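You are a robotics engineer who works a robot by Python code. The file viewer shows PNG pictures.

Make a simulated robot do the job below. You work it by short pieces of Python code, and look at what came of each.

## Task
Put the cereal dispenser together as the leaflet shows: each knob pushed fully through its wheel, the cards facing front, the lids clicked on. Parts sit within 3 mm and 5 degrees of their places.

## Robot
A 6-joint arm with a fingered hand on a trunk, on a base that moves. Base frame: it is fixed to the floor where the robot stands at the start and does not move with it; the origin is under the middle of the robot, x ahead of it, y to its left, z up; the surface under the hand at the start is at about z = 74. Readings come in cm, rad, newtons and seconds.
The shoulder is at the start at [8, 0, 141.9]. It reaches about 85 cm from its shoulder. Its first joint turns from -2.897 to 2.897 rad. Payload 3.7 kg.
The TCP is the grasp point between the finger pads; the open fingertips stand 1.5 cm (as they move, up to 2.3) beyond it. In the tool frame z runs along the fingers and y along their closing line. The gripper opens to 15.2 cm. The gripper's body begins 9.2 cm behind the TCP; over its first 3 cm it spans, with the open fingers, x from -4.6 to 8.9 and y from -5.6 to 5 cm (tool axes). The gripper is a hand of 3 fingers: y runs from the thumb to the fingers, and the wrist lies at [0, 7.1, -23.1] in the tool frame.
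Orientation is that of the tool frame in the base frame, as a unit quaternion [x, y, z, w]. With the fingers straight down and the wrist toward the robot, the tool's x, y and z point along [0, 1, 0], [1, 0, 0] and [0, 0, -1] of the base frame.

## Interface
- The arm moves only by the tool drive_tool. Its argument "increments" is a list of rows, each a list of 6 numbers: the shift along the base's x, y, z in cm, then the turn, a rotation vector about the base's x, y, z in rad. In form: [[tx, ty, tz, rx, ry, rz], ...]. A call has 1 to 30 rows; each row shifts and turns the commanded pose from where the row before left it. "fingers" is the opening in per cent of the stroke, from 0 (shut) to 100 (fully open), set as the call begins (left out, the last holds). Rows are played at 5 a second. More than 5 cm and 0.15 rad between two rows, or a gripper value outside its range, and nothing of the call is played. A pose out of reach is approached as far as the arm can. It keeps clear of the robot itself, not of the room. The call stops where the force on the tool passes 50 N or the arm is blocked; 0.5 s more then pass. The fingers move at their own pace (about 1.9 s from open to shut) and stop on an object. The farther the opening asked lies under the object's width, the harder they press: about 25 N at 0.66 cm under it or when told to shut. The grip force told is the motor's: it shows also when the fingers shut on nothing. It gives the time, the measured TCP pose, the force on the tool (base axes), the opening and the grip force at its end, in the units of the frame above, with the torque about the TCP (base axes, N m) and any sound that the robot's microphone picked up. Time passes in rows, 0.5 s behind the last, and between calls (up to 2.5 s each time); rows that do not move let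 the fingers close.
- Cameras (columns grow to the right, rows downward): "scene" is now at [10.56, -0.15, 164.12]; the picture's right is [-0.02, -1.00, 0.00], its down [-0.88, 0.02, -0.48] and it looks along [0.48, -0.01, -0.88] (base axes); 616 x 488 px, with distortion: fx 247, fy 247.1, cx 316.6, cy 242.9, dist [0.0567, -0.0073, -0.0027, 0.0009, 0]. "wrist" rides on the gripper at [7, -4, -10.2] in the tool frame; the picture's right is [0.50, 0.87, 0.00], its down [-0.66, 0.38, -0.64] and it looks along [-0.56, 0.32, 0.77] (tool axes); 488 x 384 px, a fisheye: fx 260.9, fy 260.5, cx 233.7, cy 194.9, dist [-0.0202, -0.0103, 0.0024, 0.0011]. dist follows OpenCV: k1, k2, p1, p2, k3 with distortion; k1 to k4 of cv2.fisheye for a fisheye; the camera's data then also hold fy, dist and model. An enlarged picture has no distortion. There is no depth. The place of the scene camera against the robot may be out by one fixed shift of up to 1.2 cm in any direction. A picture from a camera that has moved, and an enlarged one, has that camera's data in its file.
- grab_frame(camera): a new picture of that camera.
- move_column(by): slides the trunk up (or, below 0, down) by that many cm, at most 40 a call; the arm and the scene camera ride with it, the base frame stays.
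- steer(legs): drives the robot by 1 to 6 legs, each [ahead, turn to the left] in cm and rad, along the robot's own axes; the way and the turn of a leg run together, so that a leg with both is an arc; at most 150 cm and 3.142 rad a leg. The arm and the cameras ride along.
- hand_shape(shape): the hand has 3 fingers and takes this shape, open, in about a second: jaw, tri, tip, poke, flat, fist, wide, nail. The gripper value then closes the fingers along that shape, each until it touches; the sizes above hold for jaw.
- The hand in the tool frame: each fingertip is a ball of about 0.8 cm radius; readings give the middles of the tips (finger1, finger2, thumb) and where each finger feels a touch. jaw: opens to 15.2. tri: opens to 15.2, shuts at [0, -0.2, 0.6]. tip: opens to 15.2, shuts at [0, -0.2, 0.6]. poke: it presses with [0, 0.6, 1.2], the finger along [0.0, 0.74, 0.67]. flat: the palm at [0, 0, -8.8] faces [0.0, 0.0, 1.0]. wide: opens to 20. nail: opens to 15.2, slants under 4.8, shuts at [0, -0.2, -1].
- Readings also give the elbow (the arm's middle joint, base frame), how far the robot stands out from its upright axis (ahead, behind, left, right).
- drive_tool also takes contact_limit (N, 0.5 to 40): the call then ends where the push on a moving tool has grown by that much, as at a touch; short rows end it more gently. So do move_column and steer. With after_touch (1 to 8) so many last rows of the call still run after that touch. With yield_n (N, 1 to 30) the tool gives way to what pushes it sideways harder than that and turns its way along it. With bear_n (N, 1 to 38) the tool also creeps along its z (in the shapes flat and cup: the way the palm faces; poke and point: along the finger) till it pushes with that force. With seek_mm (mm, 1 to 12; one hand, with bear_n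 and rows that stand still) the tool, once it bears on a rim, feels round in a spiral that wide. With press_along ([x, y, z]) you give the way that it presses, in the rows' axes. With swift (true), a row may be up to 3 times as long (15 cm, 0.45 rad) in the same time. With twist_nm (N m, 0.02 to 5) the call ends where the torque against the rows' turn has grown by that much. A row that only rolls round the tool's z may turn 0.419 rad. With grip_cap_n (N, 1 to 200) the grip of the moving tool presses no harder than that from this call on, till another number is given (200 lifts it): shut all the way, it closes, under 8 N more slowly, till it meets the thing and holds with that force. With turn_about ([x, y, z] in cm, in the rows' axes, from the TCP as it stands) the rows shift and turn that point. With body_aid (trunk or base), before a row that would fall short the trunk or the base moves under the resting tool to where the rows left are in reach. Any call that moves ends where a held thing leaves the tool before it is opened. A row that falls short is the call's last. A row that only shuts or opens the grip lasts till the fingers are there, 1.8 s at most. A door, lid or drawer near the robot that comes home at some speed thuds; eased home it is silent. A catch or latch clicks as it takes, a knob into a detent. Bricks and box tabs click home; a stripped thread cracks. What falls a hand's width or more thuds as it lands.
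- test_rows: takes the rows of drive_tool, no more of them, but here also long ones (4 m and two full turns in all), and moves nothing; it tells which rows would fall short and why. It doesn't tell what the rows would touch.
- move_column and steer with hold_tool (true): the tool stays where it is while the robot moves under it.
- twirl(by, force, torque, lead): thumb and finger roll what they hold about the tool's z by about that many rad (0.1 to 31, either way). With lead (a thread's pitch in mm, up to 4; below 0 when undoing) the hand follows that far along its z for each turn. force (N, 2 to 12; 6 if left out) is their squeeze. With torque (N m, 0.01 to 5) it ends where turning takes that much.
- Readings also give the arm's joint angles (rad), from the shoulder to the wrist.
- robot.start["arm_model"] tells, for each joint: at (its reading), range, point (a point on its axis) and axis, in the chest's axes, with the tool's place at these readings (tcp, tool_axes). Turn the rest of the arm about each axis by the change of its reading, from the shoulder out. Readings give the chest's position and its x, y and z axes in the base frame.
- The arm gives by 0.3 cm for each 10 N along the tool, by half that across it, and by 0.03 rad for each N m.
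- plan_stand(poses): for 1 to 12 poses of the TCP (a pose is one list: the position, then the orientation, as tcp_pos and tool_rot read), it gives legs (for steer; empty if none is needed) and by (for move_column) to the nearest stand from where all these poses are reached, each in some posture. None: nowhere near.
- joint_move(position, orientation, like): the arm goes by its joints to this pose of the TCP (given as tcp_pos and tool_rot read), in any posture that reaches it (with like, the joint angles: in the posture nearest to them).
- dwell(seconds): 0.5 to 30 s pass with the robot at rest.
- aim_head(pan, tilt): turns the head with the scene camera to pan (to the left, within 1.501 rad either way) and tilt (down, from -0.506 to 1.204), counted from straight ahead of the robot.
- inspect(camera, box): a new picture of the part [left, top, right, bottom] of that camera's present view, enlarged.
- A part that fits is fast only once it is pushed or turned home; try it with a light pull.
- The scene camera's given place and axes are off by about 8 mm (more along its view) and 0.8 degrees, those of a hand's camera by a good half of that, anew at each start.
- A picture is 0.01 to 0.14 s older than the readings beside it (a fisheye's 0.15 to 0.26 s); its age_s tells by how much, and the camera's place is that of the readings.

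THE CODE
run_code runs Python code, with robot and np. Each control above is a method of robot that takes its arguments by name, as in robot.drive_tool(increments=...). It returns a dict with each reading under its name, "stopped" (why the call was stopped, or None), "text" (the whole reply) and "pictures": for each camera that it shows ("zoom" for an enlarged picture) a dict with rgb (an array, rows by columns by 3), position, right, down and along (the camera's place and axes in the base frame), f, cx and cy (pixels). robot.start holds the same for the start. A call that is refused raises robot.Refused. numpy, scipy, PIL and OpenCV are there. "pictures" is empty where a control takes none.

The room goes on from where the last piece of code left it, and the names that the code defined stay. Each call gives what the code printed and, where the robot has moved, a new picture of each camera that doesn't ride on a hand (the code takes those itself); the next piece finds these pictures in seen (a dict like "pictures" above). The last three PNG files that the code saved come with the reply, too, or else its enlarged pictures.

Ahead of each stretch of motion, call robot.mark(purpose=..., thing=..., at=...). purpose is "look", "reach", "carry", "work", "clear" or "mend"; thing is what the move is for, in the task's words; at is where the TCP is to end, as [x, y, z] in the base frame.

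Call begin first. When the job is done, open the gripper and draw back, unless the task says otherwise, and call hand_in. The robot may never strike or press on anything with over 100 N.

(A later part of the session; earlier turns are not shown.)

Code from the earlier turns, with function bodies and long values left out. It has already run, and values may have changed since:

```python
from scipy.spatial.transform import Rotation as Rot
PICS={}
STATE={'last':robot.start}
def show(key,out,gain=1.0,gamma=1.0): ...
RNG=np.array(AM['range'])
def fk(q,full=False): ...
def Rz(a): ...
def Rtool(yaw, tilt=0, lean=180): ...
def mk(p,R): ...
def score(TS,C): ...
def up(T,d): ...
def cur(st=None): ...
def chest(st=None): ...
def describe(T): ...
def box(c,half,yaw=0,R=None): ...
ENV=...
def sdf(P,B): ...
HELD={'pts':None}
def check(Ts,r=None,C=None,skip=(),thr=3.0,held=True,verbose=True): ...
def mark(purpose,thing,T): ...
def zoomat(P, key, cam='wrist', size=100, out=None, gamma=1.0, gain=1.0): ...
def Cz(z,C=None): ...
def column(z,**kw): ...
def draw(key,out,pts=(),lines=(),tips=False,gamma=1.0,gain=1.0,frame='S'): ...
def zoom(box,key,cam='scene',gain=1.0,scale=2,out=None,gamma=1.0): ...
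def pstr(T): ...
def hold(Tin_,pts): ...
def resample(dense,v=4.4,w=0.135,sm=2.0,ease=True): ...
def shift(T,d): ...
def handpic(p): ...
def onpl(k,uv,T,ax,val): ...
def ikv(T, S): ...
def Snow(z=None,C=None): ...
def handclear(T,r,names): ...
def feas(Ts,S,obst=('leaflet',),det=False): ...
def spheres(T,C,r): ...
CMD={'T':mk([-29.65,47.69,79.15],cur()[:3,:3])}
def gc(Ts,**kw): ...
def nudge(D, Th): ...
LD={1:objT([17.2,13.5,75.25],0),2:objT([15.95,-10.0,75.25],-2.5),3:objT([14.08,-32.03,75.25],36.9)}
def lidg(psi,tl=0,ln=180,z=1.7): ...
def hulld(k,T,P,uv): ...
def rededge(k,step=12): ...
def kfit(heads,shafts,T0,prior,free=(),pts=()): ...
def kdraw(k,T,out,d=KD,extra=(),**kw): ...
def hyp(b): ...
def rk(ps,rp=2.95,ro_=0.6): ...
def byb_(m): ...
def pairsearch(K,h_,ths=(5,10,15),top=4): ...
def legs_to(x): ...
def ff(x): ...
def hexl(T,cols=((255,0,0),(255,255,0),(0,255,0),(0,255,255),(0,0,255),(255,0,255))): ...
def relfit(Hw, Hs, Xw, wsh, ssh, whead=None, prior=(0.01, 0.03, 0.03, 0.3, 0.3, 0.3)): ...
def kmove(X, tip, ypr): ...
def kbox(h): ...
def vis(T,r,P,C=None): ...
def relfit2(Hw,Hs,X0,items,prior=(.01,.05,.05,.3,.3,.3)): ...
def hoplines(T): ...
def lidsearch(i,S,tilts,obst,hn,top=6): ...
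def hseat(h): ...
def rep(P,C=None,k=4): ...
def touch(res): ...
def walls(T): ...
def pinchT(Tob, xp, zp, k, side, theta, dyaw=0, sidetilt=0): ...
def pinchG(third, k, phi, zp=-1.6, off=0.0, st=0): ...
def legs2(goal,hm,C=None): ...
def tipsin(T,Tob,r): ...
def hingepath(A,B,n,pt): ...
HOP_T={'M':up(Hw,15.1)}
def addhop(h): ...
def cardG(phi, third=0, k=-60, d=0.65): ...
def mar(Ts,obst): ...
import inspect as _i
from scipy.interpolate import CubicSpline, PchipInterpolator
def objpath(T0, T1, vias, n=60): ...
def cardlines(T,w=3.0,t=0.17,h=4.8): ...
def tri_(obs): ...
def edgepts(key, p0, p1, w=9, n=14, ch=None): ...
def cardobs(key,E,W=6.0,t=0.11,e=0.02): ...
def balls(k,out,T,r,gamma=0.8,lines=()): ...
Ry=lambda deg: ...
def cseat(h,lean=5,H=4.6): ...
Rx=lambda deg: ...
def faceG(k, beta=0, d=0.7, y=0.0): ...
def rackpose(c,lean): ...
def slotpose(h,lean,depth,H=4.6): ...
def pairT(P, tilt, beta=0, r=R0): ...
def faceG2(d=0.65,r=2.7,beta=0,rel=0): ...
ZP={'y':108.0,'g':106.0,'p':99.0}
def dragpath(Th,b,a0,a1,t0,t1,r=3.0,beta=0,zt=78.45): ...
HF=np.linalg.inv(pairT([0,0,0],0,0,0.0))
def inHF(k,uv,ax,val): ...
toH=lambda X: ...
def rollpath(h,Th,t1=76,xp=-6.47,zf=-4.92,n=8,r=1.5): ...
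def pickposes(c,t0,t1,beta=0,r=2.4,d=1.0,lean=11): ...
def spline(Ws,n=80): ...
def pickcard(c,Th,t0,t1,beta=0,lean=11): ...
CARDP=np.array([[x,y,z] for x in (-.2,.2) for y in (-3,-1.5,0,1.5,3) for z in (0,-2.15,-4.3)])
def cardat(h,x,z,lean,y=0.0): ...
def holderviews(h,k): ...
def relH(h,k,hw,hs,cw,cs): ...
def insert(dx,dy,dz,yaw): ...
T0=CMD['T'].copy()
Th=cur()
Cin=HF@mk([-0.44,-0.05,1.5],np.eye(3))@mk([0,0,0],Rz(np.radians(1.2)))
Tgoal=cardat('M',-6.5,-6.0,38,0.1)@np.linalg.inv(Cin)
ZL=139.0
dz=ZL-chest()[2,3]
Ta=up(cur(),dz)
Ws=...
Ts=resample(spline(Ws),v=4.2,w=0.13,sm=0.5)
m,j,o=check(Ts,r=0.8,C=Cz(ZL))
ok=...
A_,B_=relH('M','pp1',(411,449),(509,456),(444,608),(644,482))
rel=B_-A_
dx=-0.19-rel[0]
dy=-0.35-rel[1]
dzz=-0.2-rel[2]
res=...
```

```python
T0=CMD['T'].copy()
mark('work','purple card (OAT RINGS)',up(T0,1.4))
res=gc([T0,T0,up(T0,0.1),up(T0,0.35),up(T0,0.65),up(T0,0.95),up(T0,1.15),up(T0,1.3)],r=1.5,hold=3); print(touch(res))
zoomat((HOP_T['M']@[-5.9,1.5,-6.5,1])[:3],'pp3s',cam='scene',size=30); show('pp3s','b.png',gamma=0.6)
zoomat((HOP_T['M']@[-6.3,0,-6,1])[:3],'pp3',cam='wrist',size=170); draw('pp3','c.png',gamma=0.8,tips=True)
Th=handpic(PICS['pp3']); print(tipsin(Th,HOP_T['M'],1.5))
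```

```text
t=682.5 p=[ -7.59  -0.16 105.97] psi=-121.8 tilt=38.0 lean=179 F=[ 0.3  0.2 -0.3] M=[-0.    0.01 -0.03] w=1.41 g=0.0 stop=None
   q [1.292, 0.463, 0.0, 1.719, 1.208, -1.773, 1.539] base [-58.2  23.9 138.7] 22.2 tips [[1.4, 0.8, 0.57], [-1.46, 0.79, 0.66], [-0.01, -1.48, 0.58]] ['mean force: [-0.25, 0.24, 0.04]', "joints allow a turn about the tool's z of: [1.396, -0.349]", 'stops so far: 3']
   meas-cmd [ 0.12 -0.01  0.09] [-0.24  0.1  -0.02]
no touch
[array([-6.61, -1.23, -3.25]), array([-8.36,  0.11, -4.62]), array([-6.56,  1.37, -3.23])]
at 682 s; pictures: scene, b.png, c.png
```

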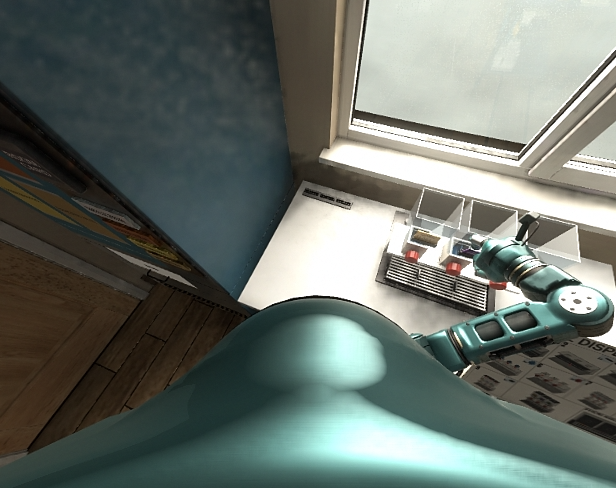

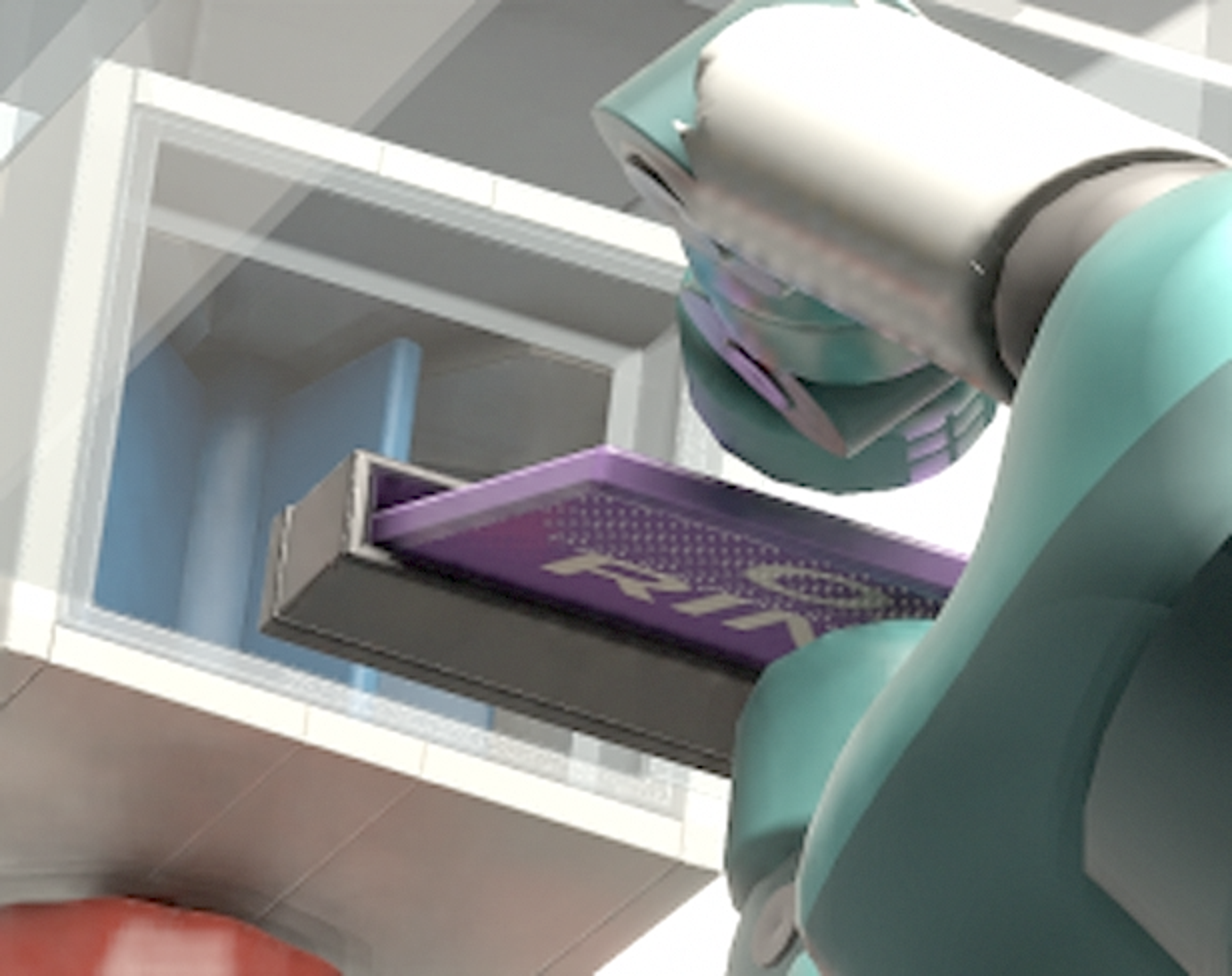

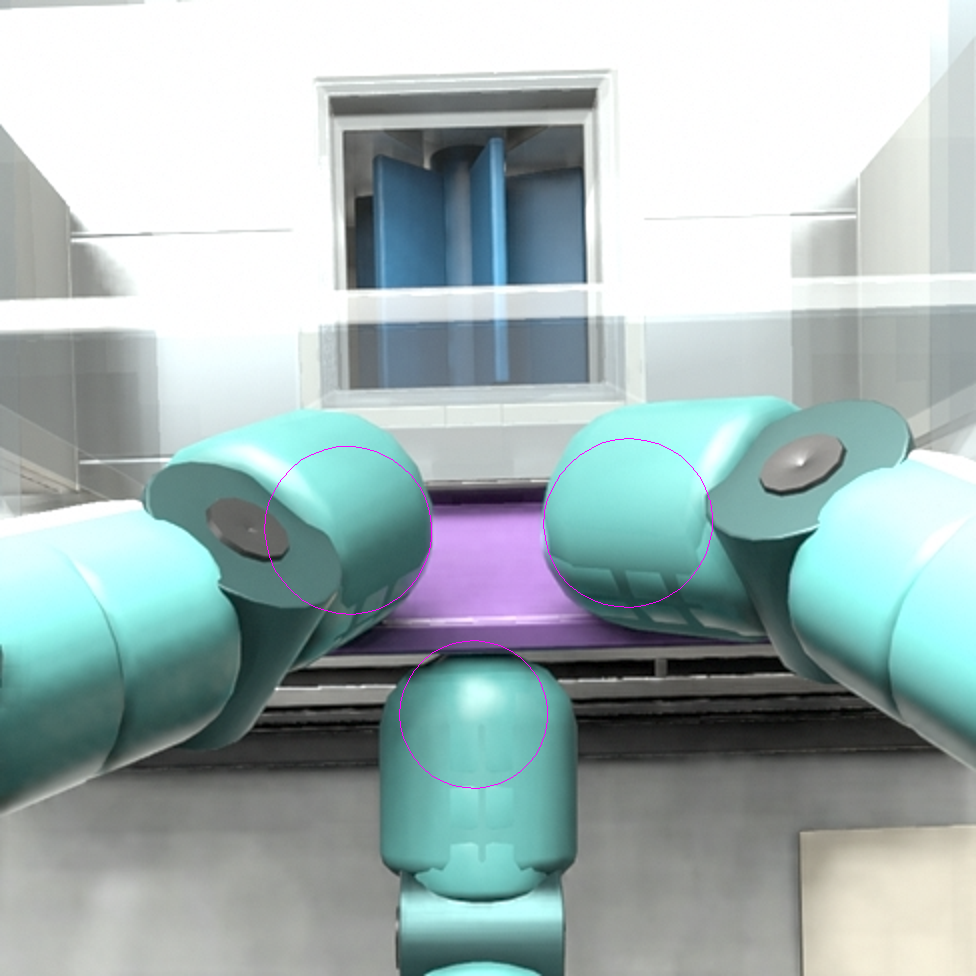

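```python
HELD['pts']=None
W=rollpath('M',Th,t1=75,xp=-6.6,zf=-4.95)
print(tipsin(W[-1],HOP_T['M'],1.5))
m,j,o=check(W,r=1.5,held=False,thr=5)
if m>0.1 and o.get(('leaflet','r'),(9,))[0]>1.5:
    res=gc([nudge(w,Th) for w in W],hold=3,contact_limit=3); print(touch(res))
    Cu=HOP_T['M']@mk([-6.05,0.08,-4.25],np.eye(3))
    zoomat((HOP_T['M']@[-6.1,0,-5.8,1])[:3],'pp4s',cam='scene',size=44); draw('pp4s','b.png',gamma=0.7,lines=cardlines(Cu,t=0.2,h=4.3))
    zoomat((HOP_T['M']@[-6.1,0,-5.5,1])[:3],'pp4',cam='wrist',size=190); draw('pp4','c.png',gamma=0.8,tips=True,lines=cardlines(Cu,t=0.2,h=4.3))
    Th=handpic(PICS['pp4']); print(tipsin(Th,HOP_T['M'],1.5))
```

```text
[array([-6.62, -1.23, -2.79]), array([-7.18,  0.1 , -4.95]), array([-6.58,  1.37, -2.76])]
n=8 min margin 0.26 at 0 q=[ 1.31   0.438  0.     1.73   1.247 -1.747  1.493] maxjump 0.13 end q=[ 1.413  0.249  0.     1.533  1.69  -1.566  0.79 ] clear: {'TM': (0.5, 'fing2', 0), 'CM': (1.61, 'fing1', 7), 'TR': (2.89, 'fing0', 0), 'TL': (2.51, 'fing2', 0)}
t=684.9 p=[ -7.61  -0.2  105.9 ] psi=-121.8 tilt=75.3 lean=179 F=[0.  0.  0.2] M=[0.   0.02 0.  ] w=1.41 g=0.0 stop=None
   q [1.414, 0.251, 0.0, 1.513, 1.696, -1.571, 0.773] base [-58.2  23.9 138.7] 22.2 tips [[1.4, 0.8, 0.57], [-1.46, 0.79, 0.66], [-0.01, -1.48, 0.58]] ['mean force: [0.16, -0.09, -0.28]', "joints allow a turn about the tool's z of: [1.745, -4.014]", 'stops so far: 3']
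   meas-cmd [-0.08 -0.05  0.14] [-0.13 -0.13  0.05]
no touch
[array([-6.65, -1.17, -2.86]), array([-7.21,  0.16, -5.02]), array([-6.62,  1.43, -2.83])]
at 685 s; pictures: scene, b.png, c.png
```

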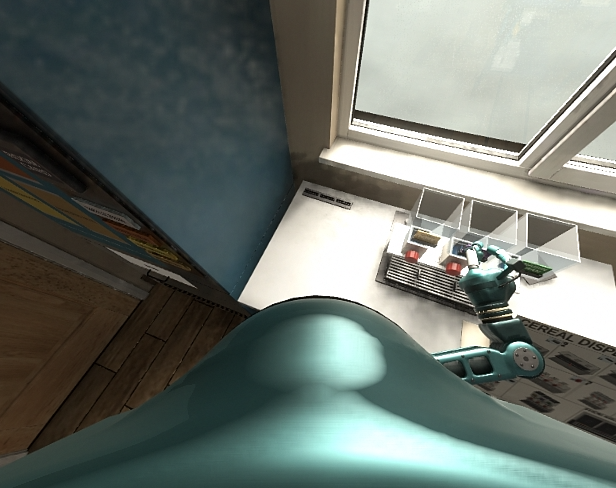

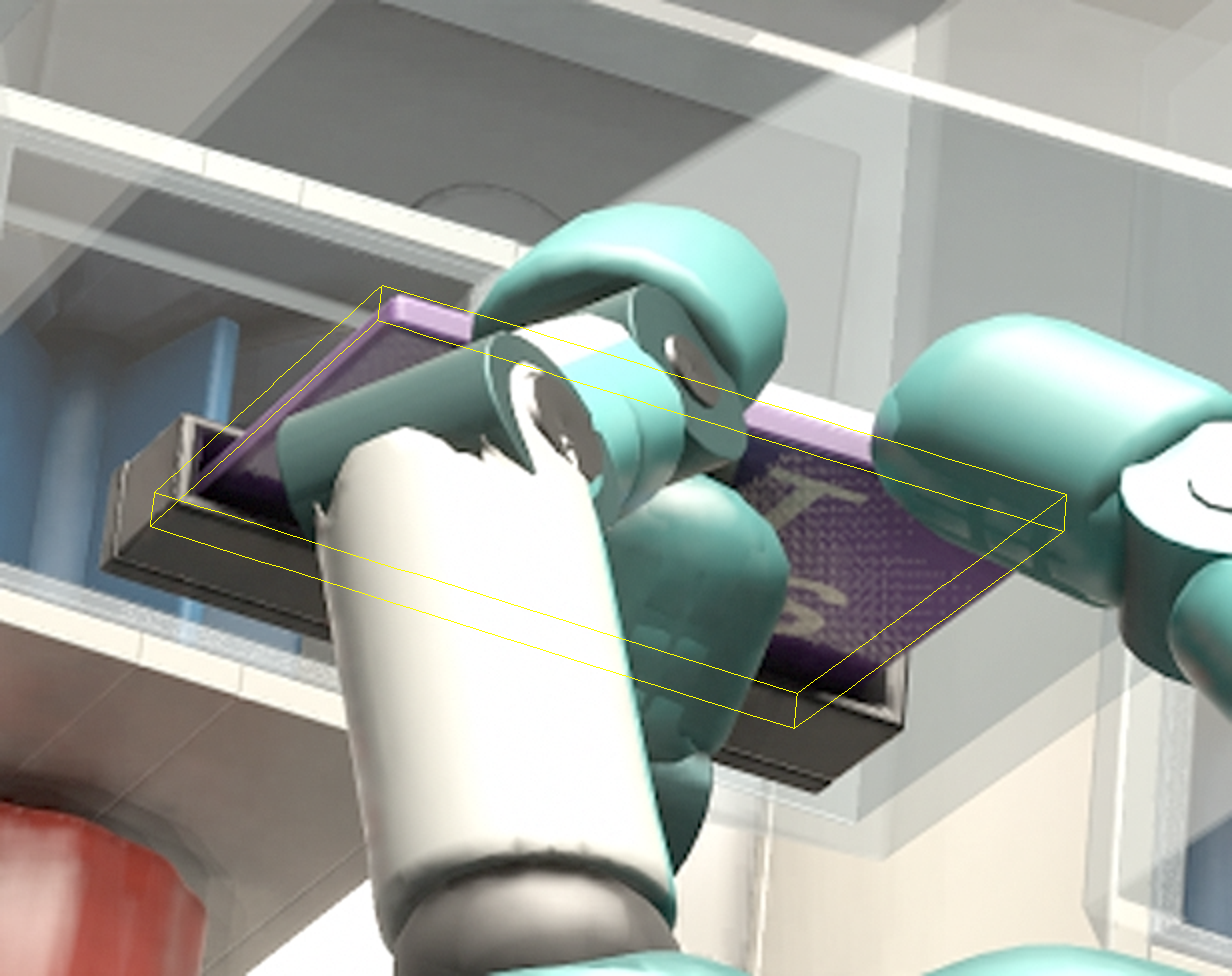

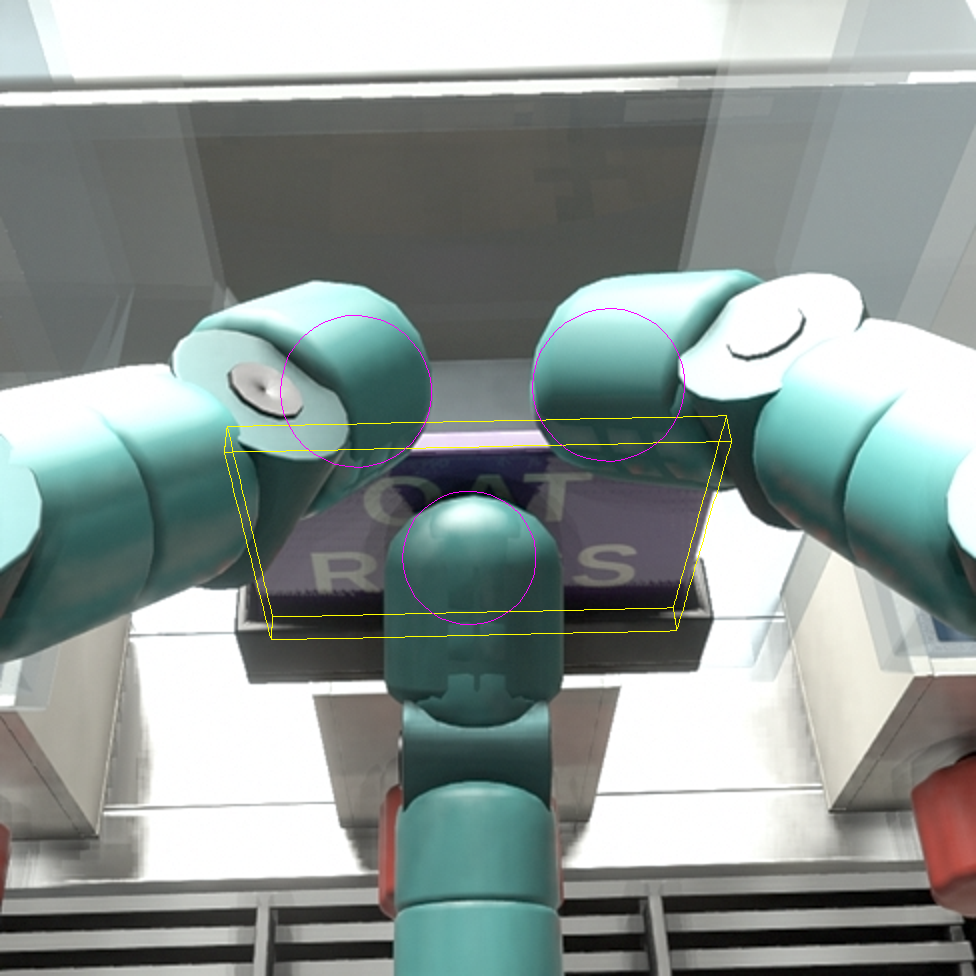

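```python
ENV['cardM']=box((HOP_T['M']@[-6.1,0.0,-6.0,1])[:3],[0.25,3.05,1.8],R=HOP_T['M'][:3,:3])
print({k:pstr(v) for k,v in LD.items()}); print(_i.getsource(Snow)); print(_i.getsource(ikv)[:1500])
for n in ('l1','l1k','l2','l3','top','back','sill','HL','TL','wall','cord','wall2','chair'): print(n,np.round(ENV[n][0],2),np.round(ENV[n][1],2))
```

```text
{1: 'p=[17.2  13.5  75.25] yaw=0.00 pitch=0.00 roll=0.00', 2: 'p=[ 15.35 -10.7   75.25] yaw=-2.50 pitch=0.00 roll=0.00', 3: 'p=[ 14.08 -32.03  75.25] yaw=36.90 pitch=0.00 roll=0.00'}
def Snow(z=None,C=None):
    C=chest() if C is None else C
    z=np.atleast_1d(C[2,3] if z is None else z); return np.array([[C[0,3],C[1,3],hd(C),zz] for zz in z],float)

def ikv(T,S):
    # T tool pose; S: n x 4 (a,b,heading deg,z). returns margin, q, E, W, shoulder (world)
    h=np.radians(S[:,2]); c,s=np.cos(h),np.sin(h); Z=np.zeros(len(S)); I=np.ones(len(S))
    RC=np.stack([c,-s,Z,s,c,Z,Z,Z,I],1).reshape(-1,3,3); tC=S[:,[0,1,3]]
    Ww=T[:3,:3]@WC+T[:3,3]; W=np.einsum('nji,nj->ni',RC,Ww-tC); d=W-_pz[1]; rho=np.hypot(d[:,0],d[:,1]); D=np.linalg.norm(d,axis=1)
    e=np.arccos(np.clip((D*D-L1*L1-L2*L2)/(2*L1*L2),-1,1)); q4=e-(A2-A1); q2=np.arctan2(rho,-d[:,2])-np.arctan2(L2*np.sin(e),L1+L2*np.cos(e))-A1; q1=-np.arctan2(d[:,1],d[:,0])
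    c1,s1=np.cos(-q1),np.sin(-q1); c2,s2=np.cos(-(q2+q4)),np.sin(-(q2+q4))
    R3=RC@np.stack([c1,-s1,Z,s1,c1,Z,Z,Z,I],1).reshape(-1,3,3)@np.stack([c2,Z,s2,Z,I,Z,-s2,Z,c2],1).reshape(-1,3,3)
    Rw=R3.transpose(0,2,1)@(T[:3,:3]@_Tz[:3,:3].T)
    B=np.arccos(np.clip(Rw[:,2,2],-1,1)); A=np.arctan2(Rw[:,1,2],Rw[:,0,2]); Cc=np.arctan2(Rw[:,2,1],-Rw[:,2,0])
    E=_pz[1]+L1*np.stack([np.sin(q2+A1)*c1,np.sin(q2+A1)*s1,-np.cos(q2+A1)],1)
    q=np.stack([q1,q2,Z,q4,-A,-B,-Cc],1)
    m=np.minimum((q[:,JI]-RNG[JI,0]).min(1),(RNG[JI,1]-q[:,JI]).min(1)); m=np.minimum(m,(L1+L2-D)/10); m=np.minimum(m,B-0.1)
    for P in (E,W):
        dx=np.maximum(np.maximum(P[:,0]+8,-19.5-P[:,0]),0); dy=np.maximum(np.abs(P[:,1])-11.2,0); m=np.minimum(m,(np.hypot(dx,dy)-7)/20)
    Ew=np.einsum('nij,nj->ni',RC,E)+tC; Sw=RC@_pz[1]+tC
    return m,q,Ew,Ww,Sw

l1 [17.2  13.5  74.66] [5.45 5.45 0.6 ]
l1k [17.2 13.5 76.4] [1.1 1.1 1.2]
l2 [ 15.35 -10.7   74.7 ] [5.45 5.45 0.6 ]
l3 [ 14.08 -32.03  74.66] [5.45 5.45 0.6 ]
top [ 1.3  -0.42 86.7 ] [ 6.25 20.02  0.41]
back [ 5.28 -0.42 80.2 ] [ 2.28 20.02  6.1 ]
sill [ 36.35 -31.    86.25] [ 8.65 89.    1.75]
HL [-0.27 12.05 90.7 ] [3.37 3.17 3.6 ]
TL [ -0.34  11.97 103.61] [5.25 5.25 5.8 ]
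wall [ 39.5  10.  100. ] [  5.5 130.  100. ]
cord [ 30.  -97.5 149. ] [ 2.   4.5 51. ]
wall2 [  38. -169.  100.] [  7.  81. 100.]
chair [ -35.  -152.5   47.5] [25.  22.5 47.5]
at 685 s; pictures: none, as the robot has not moved
```

```python
def lidseat(h,yaw=0): return HOP_T[h]@mk([0,0,0.4],Rz(np.radians(yaw)))
OB=[n for n in ENV if n not in ('l1','l1k','l2','l2k','l3','l3k','table')]
def allclear(T,C,r,names):
    S,N=spheres(T,C,r); best=(9,None,None)
    for n in names:
        d=sdf(S[:,:3],ENV[n])-S[:,3]
        if d.min()<best[0]: best=(round(float(d.min()),2),n,N[d.argmin()])
    return best
near=['TL','TM','HL','top','back','sill','leaflet','CL','cardL','KL','cards']
out=[]
Zs=np.arange(90,124,3.); Sz=Snow(Zs)
for tl in (10,15,20,25,30):
    for ln in range(70,200,10):
        for dps in range(-180,180,10):
            T=mk([17.2,13.7,75.25],np.eye(3))@lidg(ln+dps,tl,ln,1.45)
            m,c,q=feas([T],Sz,obst=('TL','TM'),det=True)
            if m.max()<0.05: continue
            hc=handclear(T,2.6,near)
            mm=np.minimum(m,np.minimum(c,hc)/10); j=mm.argmax()
            if mm[j]>0.05: out.append((round(float(mm[j]),2),tl,ln,dps,round(float(m[j]),2),round(float(c[j]),1),round(float(hc),1),Zs[j]))
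for tl in (10,15,20,25,30):
    print(tl); [print('   ',o) for o in sorted([o for o in out if o[1]==tl],reverse=True)[:7]]
```

```text
10
15
    (0.1, 15, 130, 0, 0.1, 2.4, 1.9, np.float64(99.0))
    (0.1, 15, 120, 20, 0.1, 2.1, 1.6, np.float64(99.0))
    (0.09, 15, 140, -10, 0.12, 1.7, 0.9, np.float64(90.0))
    (0.08, 15, 110, 40, 0.08, 1.7, 1.3, np.float64(99.0))
    (0.07, 15, 140, -20, 0.07, 2.4, 0.9, np.float64(99.0))
    (0.07, 15, 130, 10, 0.13, 1.5, 0.7, np.float64(90.0))
    (0.05, 15, 150, -30, 0.07, 1.6, 0.5, np.float64(90.0))
20
    (0.2, 20, 120, 20, 0.2, 3.7, 2.3, np.float64(96.0))
    (0.19, 20, 130, 0, 0.21, 3.9, 1.9, np.float64(93.0))
    (0.16, 20, 130, 10, 0.27, 2.9, 1.6, np.float64(90.0))
    (0.15, 20, 140, -10, 0.27, 2.8, 1.5, np.float64(90.0))
    (0.15, 20, 120, 30, 0.19, 2.8, 1.5, np.float64(90.0))
    (0.15, 20, 110, 40, 0.15, 3.3, 2.5, np.float64(96.0))
    (0.13, 20, 110, 50, 0.14, 2.1, 1.3, np.float64(105.0))
25
    (0.21, 25, 110, 40, 0.21, 5.1, 2.8, np.float64(96.0))
    (0.2, 25, 120, 10, 0.2, 6.3, 2.0, np.float64(96.0))
    (0.19, 25, 120, 20, 0.26, 5.4, 1.9, np.float64(90.0))
    (0.18, 25, 120, 30, 0.2, 4.2, 1.8, np.float64(93.0))
    (0.17, 25, 120, 40, 0.18, 3.1, 1.7, np.float64(108.0))
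    (0.15, 25, 110, 50, 0.15, 3.9, 2.6, np.float64(105.0))
    (0.14, 25, 110, 30, 0.14, 6.1, 2.4, np.float64(96.0))
30
    (0.24, 30, 110, 40, 0.25, 6.9, 2.4, np.float64(96.0))
    (0.19, 30, 110, 30, 0.19, 7.9, 2.3, np.float64(93.0))
    (0.18, 30, 110, 50, 0.18, 5.7, 2.2, np.float64(108.0))
    (0.17, 30, 100, 90, 0.17, 2.9, 2.0, np.float64(96.0))
    (0.16, 30, 120, 10, 0.26, 7.9, 1.6, np.float64(90.0))
    (0.15, 30, 110, 70, 0.15, 3.3, 2.0, np.float64(90.0))
    (0.13, 30, 120, 20, 0.35, 6.9, 1.3, np.float64(90.0))
at 685 s; pictures: none, as the robot has not moved
```

```python
LIDP=np.array([[x,y,z] for x in (-5.45,0,5.45) for y in (-5.45,0,5.45) for z in (0,-1.15)])
for tl,ln,ps in ((20,125,135),(20,120,140),(20,130,130),(18,128,133)):
    G=lidg(ps,tl,ln,1.45); T=mk([17.2,13.7,75.25],np.eye(3))@G
    print(tl,ln,ps,[(z,round(float(score(T,Cz(z))[0]),2),allclear(T,Cz(z),2.6,near)) for z in (96,99,102,105)])
    for yaw in (0,90,-90,180):
        Tp=lidseat('L',yaw)@G
        print('     yaw',yaw,[(z,round(float(min(score(t,Cz(z))[0] for t in (Tp,up(Tp,3)))),2)) for z in (135,139,143,147)],score(Tp,Cz(147))[1])
print(STATE['last']['joint angles'],score(T,Cz(99))[1])
```

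```text
20 125 135 [(96, 0.21, (2.11, 'back', 'fing0')), (99, 0.21, (2.11, 'back', 'fing0')), (102, 0.19, (2.11, 'back', 'fing0')), (105, 0.15, (2.11, 'back', 'fing0'))]
     yaw 0 [(135, 0.12), (139, 0.18), (143, 0.25), (147, 0.32)] [ 0.473  0.462  0.     1.76  -0.649 -1.374 -2.621]
     yaw 90 [(135, 0.17), (139, 0.22), (143, 0.27), (147, 0.33)] [ 0.942  0.585  0.     1.533  0.979 -1.624  2.111]
     yaw -90 [(135, -0.22), (139, -0.25), (143, -0.32), (147, -0.41)] None
     yaw 180 [(135, -0.53), (139, -0.57), (143, -0.63), (147, -0.71)] None
20 120 140 [(96, 0.2, (2.22, 'top', 'forearm')), (99, 0.19, (2.34, 'back', 'fing0')), (102, 0.17, (2.34, 'back', 'fing0')), (105, 0.14, (2.34, 'back', 'fing0'))]
     yaw 0 [(135, 0.04), (139, 0.1), (143, 0.16), (147, 0.23)] [ 0.474  0.467  0.     1.755 -0.61  -1.364 -2.719]
     yaw 90 [(135, 0.14), (139, 0.18), (143, 0.24), (147, 0.3)] [ 0.938  0.586  0.     1.536  0.989 -1.66   2.027]
     yaw -90 [(135, -0.21), (139, -0.25), (143, -0.31), (147, -0.4)] None
     yaw 180 [(135, -0.52), (139, -0.55), (143, -0.61), (147, -0.7)] None
20 130 130 [(96, 0.22, (1.94, 'back', 'fing0')), (99, 0.21, (1.94, 'back', 'fing0')), (102, 0.19, (1.94, 'back', 'fing0')), (105, 0.16, (1.94, 'back', 'fing0'))]
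     yaw 0 [(135, 0.2), (139, 0.27), (143, 0.34), (147, 0.42)] [ 0.473  0.46   0.     1.763 -0.681 -1.392 -2.525]
     yaw 90 [(135, 0.19), (139, 0.24), (143, 0.3), (147, 0.36)] [ 0.943  0.585  0.     1.531  0.962 -1.592  2.198]
     yaw -90 [(135, -0.22), (139, -0.26), (143, -0.32), (147, -0.41)] None
     yaw 180 [(135, -0.54), (139, -0.58), (143, -0.64), (147, -0.72)] None
18 128 133 [(96, 0.18, (2.09, 'back', 'fing0')), (99, 0.18, (2.09, 'back', 'fing0')), (102, 0.16, (2.09, 'back', 'fing0')), (105, 0.13, (2.09, 'back', 'fing0'))]
     yaw 0 [(135, 0.16), (139, 0.22), (143, 0.28), (147, 0.35)] [ 0.487  0.478  0.     1.753 -0.627 -1.406 -2.594]
     yaw 90 [(135, 0.15), (139, 0.2), (143, 0.26), (147, 0.33)] [ 0.929  0.601  0.     1.521  0.942 -1.629  2.161]
     yaw -90 [(135, -0.15), (139, -0.19), (143, -0.25), (147, -0.34)] None
     yaw 180 [(135, -0.48), (139, -0.51), (143, -0.57), (147, -0.65)] None
[1.414, 0.251, 0.0, 1.513, 1.696, -1.571, 0.773] [ 0.43   1.223  0.     0.724 -0.707 -1.208 -2.38 ]
at 685 s; pictures: none, as the robot has not moved
```

```python
GL=lidg(130,20,130,1.45); Tl=mk([17.2,13.7,75.25],np.eye(3))@GL
ZP['l1']=101.0; dz=chest()[2,3]-ZP['l1']
Tgoal=up(Tl,4.5+dz); T0=CMD['T']
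def tryp(Ws,r,C=None,v=4.2,w=0.135,show_=True,held=False):
    Ts=resample(spline(Ws),v=v,w=w,sm=0.5); m,j,o=check(Ts,r=r,C=C,held=held)
    if show_:
        for T in Ts[::2]+[Ts[-1]]: s=score(T,chest() if C is None else C); print('  ',describe(T),round(s[0],2),None if s[1] is None else s[1].round(2))
    return Ts,m,j,o
Ws=[T0,shift(T0,[-1.8,0.2,1.2]),mk([-8.5,2.5,113.5],Rtool(215,62,176)),mk([3,8,118],Rtool(170,38,155)),Tgoal]
Ts,m,j,o=tryp(Ws,2.6)
m2,j2,o2=check([up(Tgoal,-d) for d in np.linspace(0,dz,14)],r=2.6,C=[Cz(chest()[2,3]-d) for d in np.linspace(0,dz,14)],held=False,thr=5)
```

```text
n=18 min margin -0.07 at 11 q=[ 0.647  0.618  0.     1.949 -0.099 -1.26   3.071] maxjump 6.14 end q=[ 0.419  1.233  0.     0.779 -0.745 -1.257 -2.355] clear: {'TM': (2.14, 'fing2', 0), 'CM': (2.95, 'fing1', 0), 'cardM': (2.09, 'fing1', 0)}
   p=[ -9.4    0.09 107.1 ] psi=-122.2 tilt=75.0 lean=179 0.41 [ 1.45  0.22  0.    1.61  1.7  -1.6   0.85]
   p=[ -9.61   1.4  111.03] psi=-135.0 tilt=67.7 lean=177 0.53 [ 1.42  0.19  0.    1.88  1.62 -1.44  1.3 ]
   p=[ -7.87   2.95 114.29] psi=-148.4 tilt=60.2 lean=175 0.49 [ 1.31  0.22  0.    2.07  1.39 -1.27  1.76]
   p=[ -4.86   4.62 116.33] psi=-162.2 tilt=52.5 lean=170 0.38 [ 1.13  0.29  0.    2.19  0.98 -1.17  2.22]
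   p=[ -1.35   6.2  117.36] psi=-175.7 tilt=44.9 lean=163 0.38 [ 0.92  0.4   0.    2.19  0.51 -1.2   2.62]
   p=[  2.79   7.91 117.98] psi=170.6 tilt=38.3 lean=155 0.08 [ 0.73  0.54  0.    2.06  0.09 -1.25  2.93]
   p=[  7.45   9.83 118.51] psi=156.7 tilt=32.6 lean=148 -0.07 [ 0.58  0.7   0.    1.81 -0.27 -1.27 -3.07]
   p=[ 12.17  11.8  119.01] psi=143.2 tilt=26.5 lean=140 0.24 [ 0.48  0.91  0.    1.44 -0.54 -1.3  -2.76]
   p=[ 16.32  13.54 119.43] psi=132.0 tilt=21.0 lean=132 0.35 [ 0.43  1.17  0.    0.92 -0.72 -1.28 -2.43]
   p=[ 17.07  13.86 119.5 ] psi=130.0 tilt=20.0 lean=130 0.22 [ 0.42  1.23  0.    0.78 -0.75 -1.26 -2.35]
n=14 min margin 0.22 at 1 q=[ 0.419  1.233  0.     0.779 -0.745 -1.257 -2.355] maxjump 0.00 end q=[ 0.419  1.233  0.     0.779 -0.745 -1.257 -2.355] clear: {'TL': (2.19, 'wrist', 13), 'top': (1.95, 'fing0', 12), 'back': (1.94, 'fing0', 13), 'l1': (4.69, 'fing0', 13), 'l1k': (2.66, 'fing0', 13)}
at 685 s; pictures: none, as the robot has not moved
```

```python
from scipy.spatial.transform import RotationSpline
def spline(Ws,n=100):
    Pp=np.array([T[:3,3] for T in Ws]); Rs=Rot.from_matrix([T[:3,:3] for T in Ws])
    dp=np.linalg.norm(np.diff(Pp,axis=0),axis=1); dr=(Rs[1:]*Rs[:-1].inv()).magnitude()*12
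    s=np.r_[0,np.cumsum(np.maximum(dp,dr)**0.75+1e-3)]; s/=s[-1]
    f=CubicSpline(s,Pp,bc_type='natural'); g=RotationSpline(s,Rs)
    return [mk(f(u),g(u).as_matrix()) for u in np.linspace(0,1,n)]
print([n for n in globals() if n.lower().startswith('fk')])
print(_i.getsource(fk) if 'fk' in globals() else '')
```

```text
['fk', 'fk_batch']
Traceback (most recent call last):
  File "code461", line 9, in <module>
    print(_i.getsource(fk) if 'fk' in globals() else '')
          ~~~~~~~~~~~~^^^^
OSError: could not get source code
at 685 s; pictures: none, as the robot has not moved
```

```python
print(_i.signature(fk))
qn=np.array(STATE['last']['joint angles']); Tf_=fk(qn); print(type(Tf_), np.shape(Tf_) if not isinstance(Tf_,tuple) else [np.shape(x) for x in Tf_])
FK=lambda q,C=None:(chest() if C is None else C)@(fk(q)[0] if isinstance(fk(q),tuple) else fk(q))
print(describe(FK(qn)),describe(cur()))
def jpath(Ws,C=None,n=100):
    C=chest() if C is None else C
    Q=np.array([w if np.ndim(w)==1 else score(w,C)[1] for w in Ws]); s=np.r_[0,np.cumsum(np.abs(np.diff(Q,axis=0)).max(1)**0.75+1e-3)]; s/=s[-1]
    f=PchipInterpolator(s,Q); return [FK(f(u),C) for u in np.linspace(0,1,n)]
Ta=shift(T0,[-2.2,0.2,2.0]); Tb=shift(T0,[-2.5,1.5,8.0])
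qb=score(Tb,chest())[1]; qb[6]-=0.5
P=jpath([T0,Ta,qb,Tgoal]); print(describe(P[0]),describe(P[-1]))
Ts=resample(P,v=4.2,w=0.135,sm=0.5); m,j,o=check(Ts,r=2.6,held=False)
for T in Ts[::2]+[Ts[-1]]: s=score(T,chest()); print('  ',describe(T),round(s[0],2),s[1].round(2))
```

```text
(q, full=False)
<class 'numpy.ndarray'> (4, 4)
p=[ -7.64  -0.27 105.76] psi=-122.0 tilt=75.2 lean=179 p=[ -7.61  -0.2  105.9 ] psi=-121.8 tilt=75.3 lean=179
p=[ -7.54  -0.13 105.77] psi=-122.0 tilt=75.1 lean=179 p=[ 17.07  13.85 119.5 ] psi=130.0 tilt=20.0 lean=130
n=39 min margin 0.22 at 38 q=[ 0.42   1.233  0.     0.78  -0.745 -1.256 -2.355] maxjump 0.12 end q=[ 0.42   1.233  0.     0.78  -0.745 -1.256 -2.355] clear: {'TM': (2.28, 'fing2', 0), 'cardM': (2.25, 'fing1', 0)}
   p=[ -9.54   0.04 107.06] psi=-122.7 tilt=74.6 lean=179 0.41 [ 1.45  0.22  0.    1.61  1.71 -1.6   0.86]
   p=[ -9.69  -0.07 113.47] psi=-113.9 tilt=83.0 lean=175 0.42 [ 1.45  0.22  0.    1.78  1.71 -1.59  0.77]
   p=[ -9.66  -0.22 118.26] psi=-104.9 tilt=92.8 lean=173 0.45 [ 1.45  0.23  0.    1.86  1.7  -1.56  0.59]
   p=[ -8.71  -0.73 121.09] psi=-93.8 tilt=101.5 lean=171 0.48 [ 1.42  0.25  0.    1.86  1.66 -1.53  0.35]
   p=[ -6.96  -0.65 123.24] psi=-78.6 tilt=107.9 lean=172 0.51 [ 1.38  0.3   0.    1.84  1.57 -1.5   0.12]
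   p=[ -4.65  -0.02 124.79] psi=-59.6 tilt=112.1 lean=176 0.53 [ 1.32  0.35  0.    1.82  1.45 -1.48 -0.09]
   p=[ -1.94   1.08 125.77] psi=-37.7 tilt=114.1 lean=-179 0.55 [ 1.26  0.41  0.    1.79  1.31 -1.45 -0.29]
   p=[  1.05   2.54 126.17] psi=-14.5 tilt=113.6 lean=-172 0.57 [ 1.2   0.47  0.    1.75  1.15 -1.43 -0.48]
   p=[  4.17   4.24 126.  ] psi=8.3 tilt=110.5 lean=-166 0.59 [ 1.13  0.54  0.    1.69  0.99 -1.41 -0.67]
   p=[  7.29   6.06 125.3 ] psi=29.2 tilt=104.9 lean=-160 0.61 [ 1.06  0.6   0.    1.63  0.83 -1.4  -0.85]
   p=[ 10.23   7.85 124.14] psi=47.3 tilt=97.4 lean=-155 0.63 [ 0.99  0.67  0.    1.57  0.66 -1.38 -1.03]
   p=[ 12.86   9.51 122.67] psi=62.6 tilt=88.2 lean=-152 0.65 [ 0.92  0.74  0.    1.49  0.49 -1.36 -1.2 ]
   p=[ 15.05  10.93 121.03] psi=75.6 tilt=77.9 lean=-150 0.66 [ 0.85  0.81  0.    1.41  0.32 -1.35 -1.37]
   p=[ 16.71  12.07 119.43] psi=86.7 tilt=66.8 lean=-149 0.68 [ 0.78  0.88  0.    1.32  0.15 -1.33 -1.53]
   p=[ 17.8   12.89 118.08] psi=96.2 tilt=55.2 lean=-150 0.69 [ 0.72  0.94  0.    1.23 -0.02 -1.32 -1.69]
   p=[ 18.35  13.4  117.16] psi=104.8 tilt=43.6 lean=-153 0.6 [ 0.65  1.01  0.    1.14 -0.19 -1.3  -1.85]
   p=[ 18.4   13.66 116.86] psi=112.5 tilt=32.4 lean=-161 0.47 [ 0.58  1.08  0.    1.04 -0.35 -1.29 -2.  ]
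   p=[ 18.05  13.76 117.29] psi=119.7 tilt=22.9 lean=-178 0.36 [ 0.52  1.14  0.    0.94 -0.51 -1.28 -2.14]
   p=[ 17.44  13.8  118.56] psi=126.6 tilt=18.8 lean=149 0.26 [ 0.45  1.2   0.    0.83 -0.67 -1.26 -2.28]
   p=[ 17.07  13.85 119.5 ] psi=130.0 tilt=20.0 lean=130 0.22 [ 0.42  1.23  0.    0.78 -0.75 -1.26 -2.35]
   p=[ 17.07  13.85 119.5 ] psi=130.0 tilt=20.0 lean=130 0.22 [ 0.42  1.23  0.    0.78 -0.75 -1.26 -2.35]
at 685 s; pictures: none, as the robot has not moved
```

```python
print(RNG.round(2))
out=[]
Zs=np.arange(90,124,3.); Sz=Snow(Zs)
for tl in (15,20,25,30,35):
    for ln in range(60,200,10):
        for ps in range(150,420,10):
            T=mk([17.2,13.7,75.25],np.eye(3))@lidg(ps,tl,ln,1.45)
            m,c,q=feas([T],Sz,obst=('TL','TM'),det=True)
            m=np.where(q[:,6]>-1.2,m,-1)
            if m.max()<0.03: continue
            hc=handclear(T,2.6,near)
            mm=np.minimum(m,np.minimum(c,hc)/10); j=mm.argmax()
            if mm[j]>0.0: out.append((round(float(mm[j]),2),tl,ln,ps,round(float(m[j]),2),round(float(c[j]),1),round(float(hc),1),float(Zs[j]),round(float(q[j,6]),2)))
for o in sorted(out,reverse=True)[:14]: print(o)
```

```text
[[-2.86  2.86]
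 [-1.15  2.16]
 [ 0.    0.  ]
 [ 0.03  2.57]
 [-2.86  2.86]
 [-2.01  0.96]
 [-3.    3.  ]]
(0.21, 35, 100, 190, 0.21, 4.8, 3.3, 96.0, 2.71)
(0.17, 35, 110, 190, 0.35, 3.8, 1.7, 90.0, 2.65)
(0.17, 35, 110, 180, 0.17, 5.0, 1.8, 90.0, 2.83)
(0.17, 35, 100, 200, 0.17, 3.7, 2.7, 96.0, 2.53)
(0.17, 30, 100, 190, 0.17, 2.9, 2.0, 96.0, 2.72)
(0.15, 30, 110, 180, 0.15, 3.3, 2.0, 90.0, 2.86)
(0.14, 35, 110, 200, 0.36, 2.7, 1.4, 90.0, 2.48)
(0.13, 35, 100, 180, 0.13, 6.0, 3.3, 90.0, 2.87)
(0.12, 35, 100, 210, 0.12, 2.8, 2.0, 96.0, 2.36)
(0.12, 30, 100, 200, 0.13, 1.9, 1.2, 96.0, 2.54)
(0.11, 30, 100, 180, 0.11, 4.1, 3.0, 90.0, 2.89)
(0.09, 30, 120, 180, 0.16, 2.4, 0.9, 90.0, 2.85)
(0.09, 25, 100, 180, 0.09, 2.2, 1.5, 90.0, 2.91)
(0.08, 30, 110, 190, 0.32, 2.1, 0.8, 90.0, 2.67)
at 685 s; pictures: none, as the robot has not moved
```

```python
best=None
for t1,t2,t3 in ((66,58,42),(62,52,38),(70,62,45),(60,45,32)):
  for l2_,l3_ in ((190,190),(200,200),(180,170)):
    Ws=[T0,shift(T0,[-1.9,0.2,1.6]),mk([-7.5,2.0,114],Rtool(285,t1,182)),mk([1.5,6.5,118],Rtool(355,t2,l2_)),mk([10.5,10.5,119.2],Rtool(65,t3,l3_)),Tgoal]
    Ts=resample(spline(Ws),v=4.4,w=0.145,sm=0.5); m,j,o=check(Ts,r=2.6,held=False,verbose=False)
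    print(t1,t2,t3,l2_,l3_,len(Ts),round(m,2),round(j,2),{k[0]:v for k,v in o.items()})
```

```text
66 58 42 190 190 34 -0.33 0.16 {'TM': (2.21, 'fing2', 0), 'cardM': (2.14, 'fing1', 0)}
66 58 42 200 200 34 -0.34 0.17 {'TM': (2.2, 'fing2', 0), 'cardM': (2.14, 'fing1', 0)}
66 58 42 180 170 35 -0.32 0.16 {'TM': (2.19, 'fing2', 0), 'cardM': (2.13, 'fing1', 0)}
62 52 38 190 190 34 -0.41 0.18 {'TM': (2.21, 'fing2', 0), 'cardM': (2.15, 'fing1', 0)}
62 52 38 200 200 34 -0.41 0.18 {'TM': (2.2, 'fing2', 0), 'cardM': (2.14, 'fing1', 0)}
62 52 38 180 170 35 -0.41 0.17 {'TM': (2.19, 'fing2', 0), 'cardM': (2.12, 'fing1', 0)}
70 62 45 190 190 34 -0.26 0.15 {'TM': (2.21, 'fing2', 0), 'cardM': (2.14, 'fing1', 0)}
70 62 45 200 200 34 -0.28 0.16 {'TM': (2.2, 'fing2', 0), 'cardM': (2.14, 'fing1', 0)}
70 62 45 180 170 35 -0.25 0.16 {'TM': (2.2, 'fing2', 0), 'cardM': (2.13, 'fing1', 0)}
60 45 32 190 190 34 -0.49 0.2 {'TM': (2.2, 'fing2', 0), 'cardM': (2.14, 'fing1', 0)}
60 45 32 200 200 34 -0.49 0.2 {'TM': (2.2, 'fing2', 0), 'cardM': (2.14, 'fing1', 0)}
60 45 32 180 170 34 -0.49 0.2 {'TM': (2.22, 'fing2', 0), 'cardM': (2.15, 'fing1', 0)}
at 685 s; pictures: none, as the robot has not moved
```

```python
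P=jpath([T0,Ta,qb,Tgoal]); off=Tgoal[:3,3]-P[-1][:3,3]; P[-1]=Tgoal
Ts=resample(P,v=4.4,w=0.145,sm=0.5); m,j,o=check(Ts,r=2.6,held=False,thr=4)
n1=max(len(Ts)-30,3)
mark('reach','lid (left)',Tl)
if m>0.15:
    res=gc([shift(T0,[-0.6,0,0.15])]+Ts[:n1],r=2.7); res=gc(Ts[n1:])
    def cardcheck(k):
        zoomat([-6.4,0,103.5],k,cam='scene',size=190)
        Ls=sum([cardlines(HOP_T[h]@mk([-6.02,0.03,-4.27],np.eye(3)),t=0.2,h=4.3) for h in 'LMR'],[])
        draw(k,'a.png',lines=Ls,gamma=0.7)
    cardcheck('cc1')
    zoomat((HOP_T['M']@[-6.1,0,-5.8,1])[:3],'pp5s',cam='scene',size=44); draw('pp5s','b.png',gamma=0.7,lines=cardlines(Cu,t=0.2,h=4.3))
    zoom([0,0,488,384],'l1a',cam='wrist'); show('l1a','c.png',gamma=0.7)
```

```text
n=37 min margin 0.22 at 36 q=[ 0.419  1.233  0.     0.779 -0.745 -1.257 -2.355] maxjump 0.13 end q=[ 0.419  1.233  0.     0.779 -0.745 -1.257 -2.355] clear: {'TM': (2.31, 'fing2', 0), 'CM': (3.12, 'fing1', 0), 'cardM': (2.28, 'fing1', 0), 'TL': (3.51, 'cam', 22)}
t=687.0 p=[ -8.45  -0.78 121.78] psi=-91.4 tilt=103.1 lean=171 F=[ 0.1 -0.3 -0.2] M=[ 0.01 -0.02  0.  ] w=3.82 g=0.1 stop=None
   q [1.417, 0.264, 0.0, 1.852, 1.653, -1.525, 0.3] base [-58.2  23.9 138.7] 22.2 tips [[2.39, 1.45, 0.57], [-2.39, 1.36, 0.6], [0.03, -2.67, 0.61]] ["joints allow a turn about the tool's z of: [2.094, -3.316]", 'stops so far: 3']
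   meas-cmd [-0.   -0.02  0.26] [-0.11 -0.29 -0.02]
t=693.3 p=[ 17.04  13.96 119.71] psi=129.8 tilt=19.6 lean=130 F=[-0.3  0.  -0.5] M=[ 0.02 -0.   -0.01] w=3.82 g=0.1 stop=None
   q [0.422, 1.239, 0.0, 0.77, -0.742, -1.26, -2.354] base [-58.2  23.9 138.7] 22.2 tips [[2.39, 1.45, 0.57], [-2.39, 1.36, 0.6], [0.03, -2.74, 0.59]] ["joints allow a turn about the tool's z of: [0.349, -0.524]", 'stops so far: 3']
   meas-cmd [-0.03  0.11  0.21] [ 0.31  0.22 -0.22]
at 693 s; pictures: scene, a.png, b.png, c.png
```

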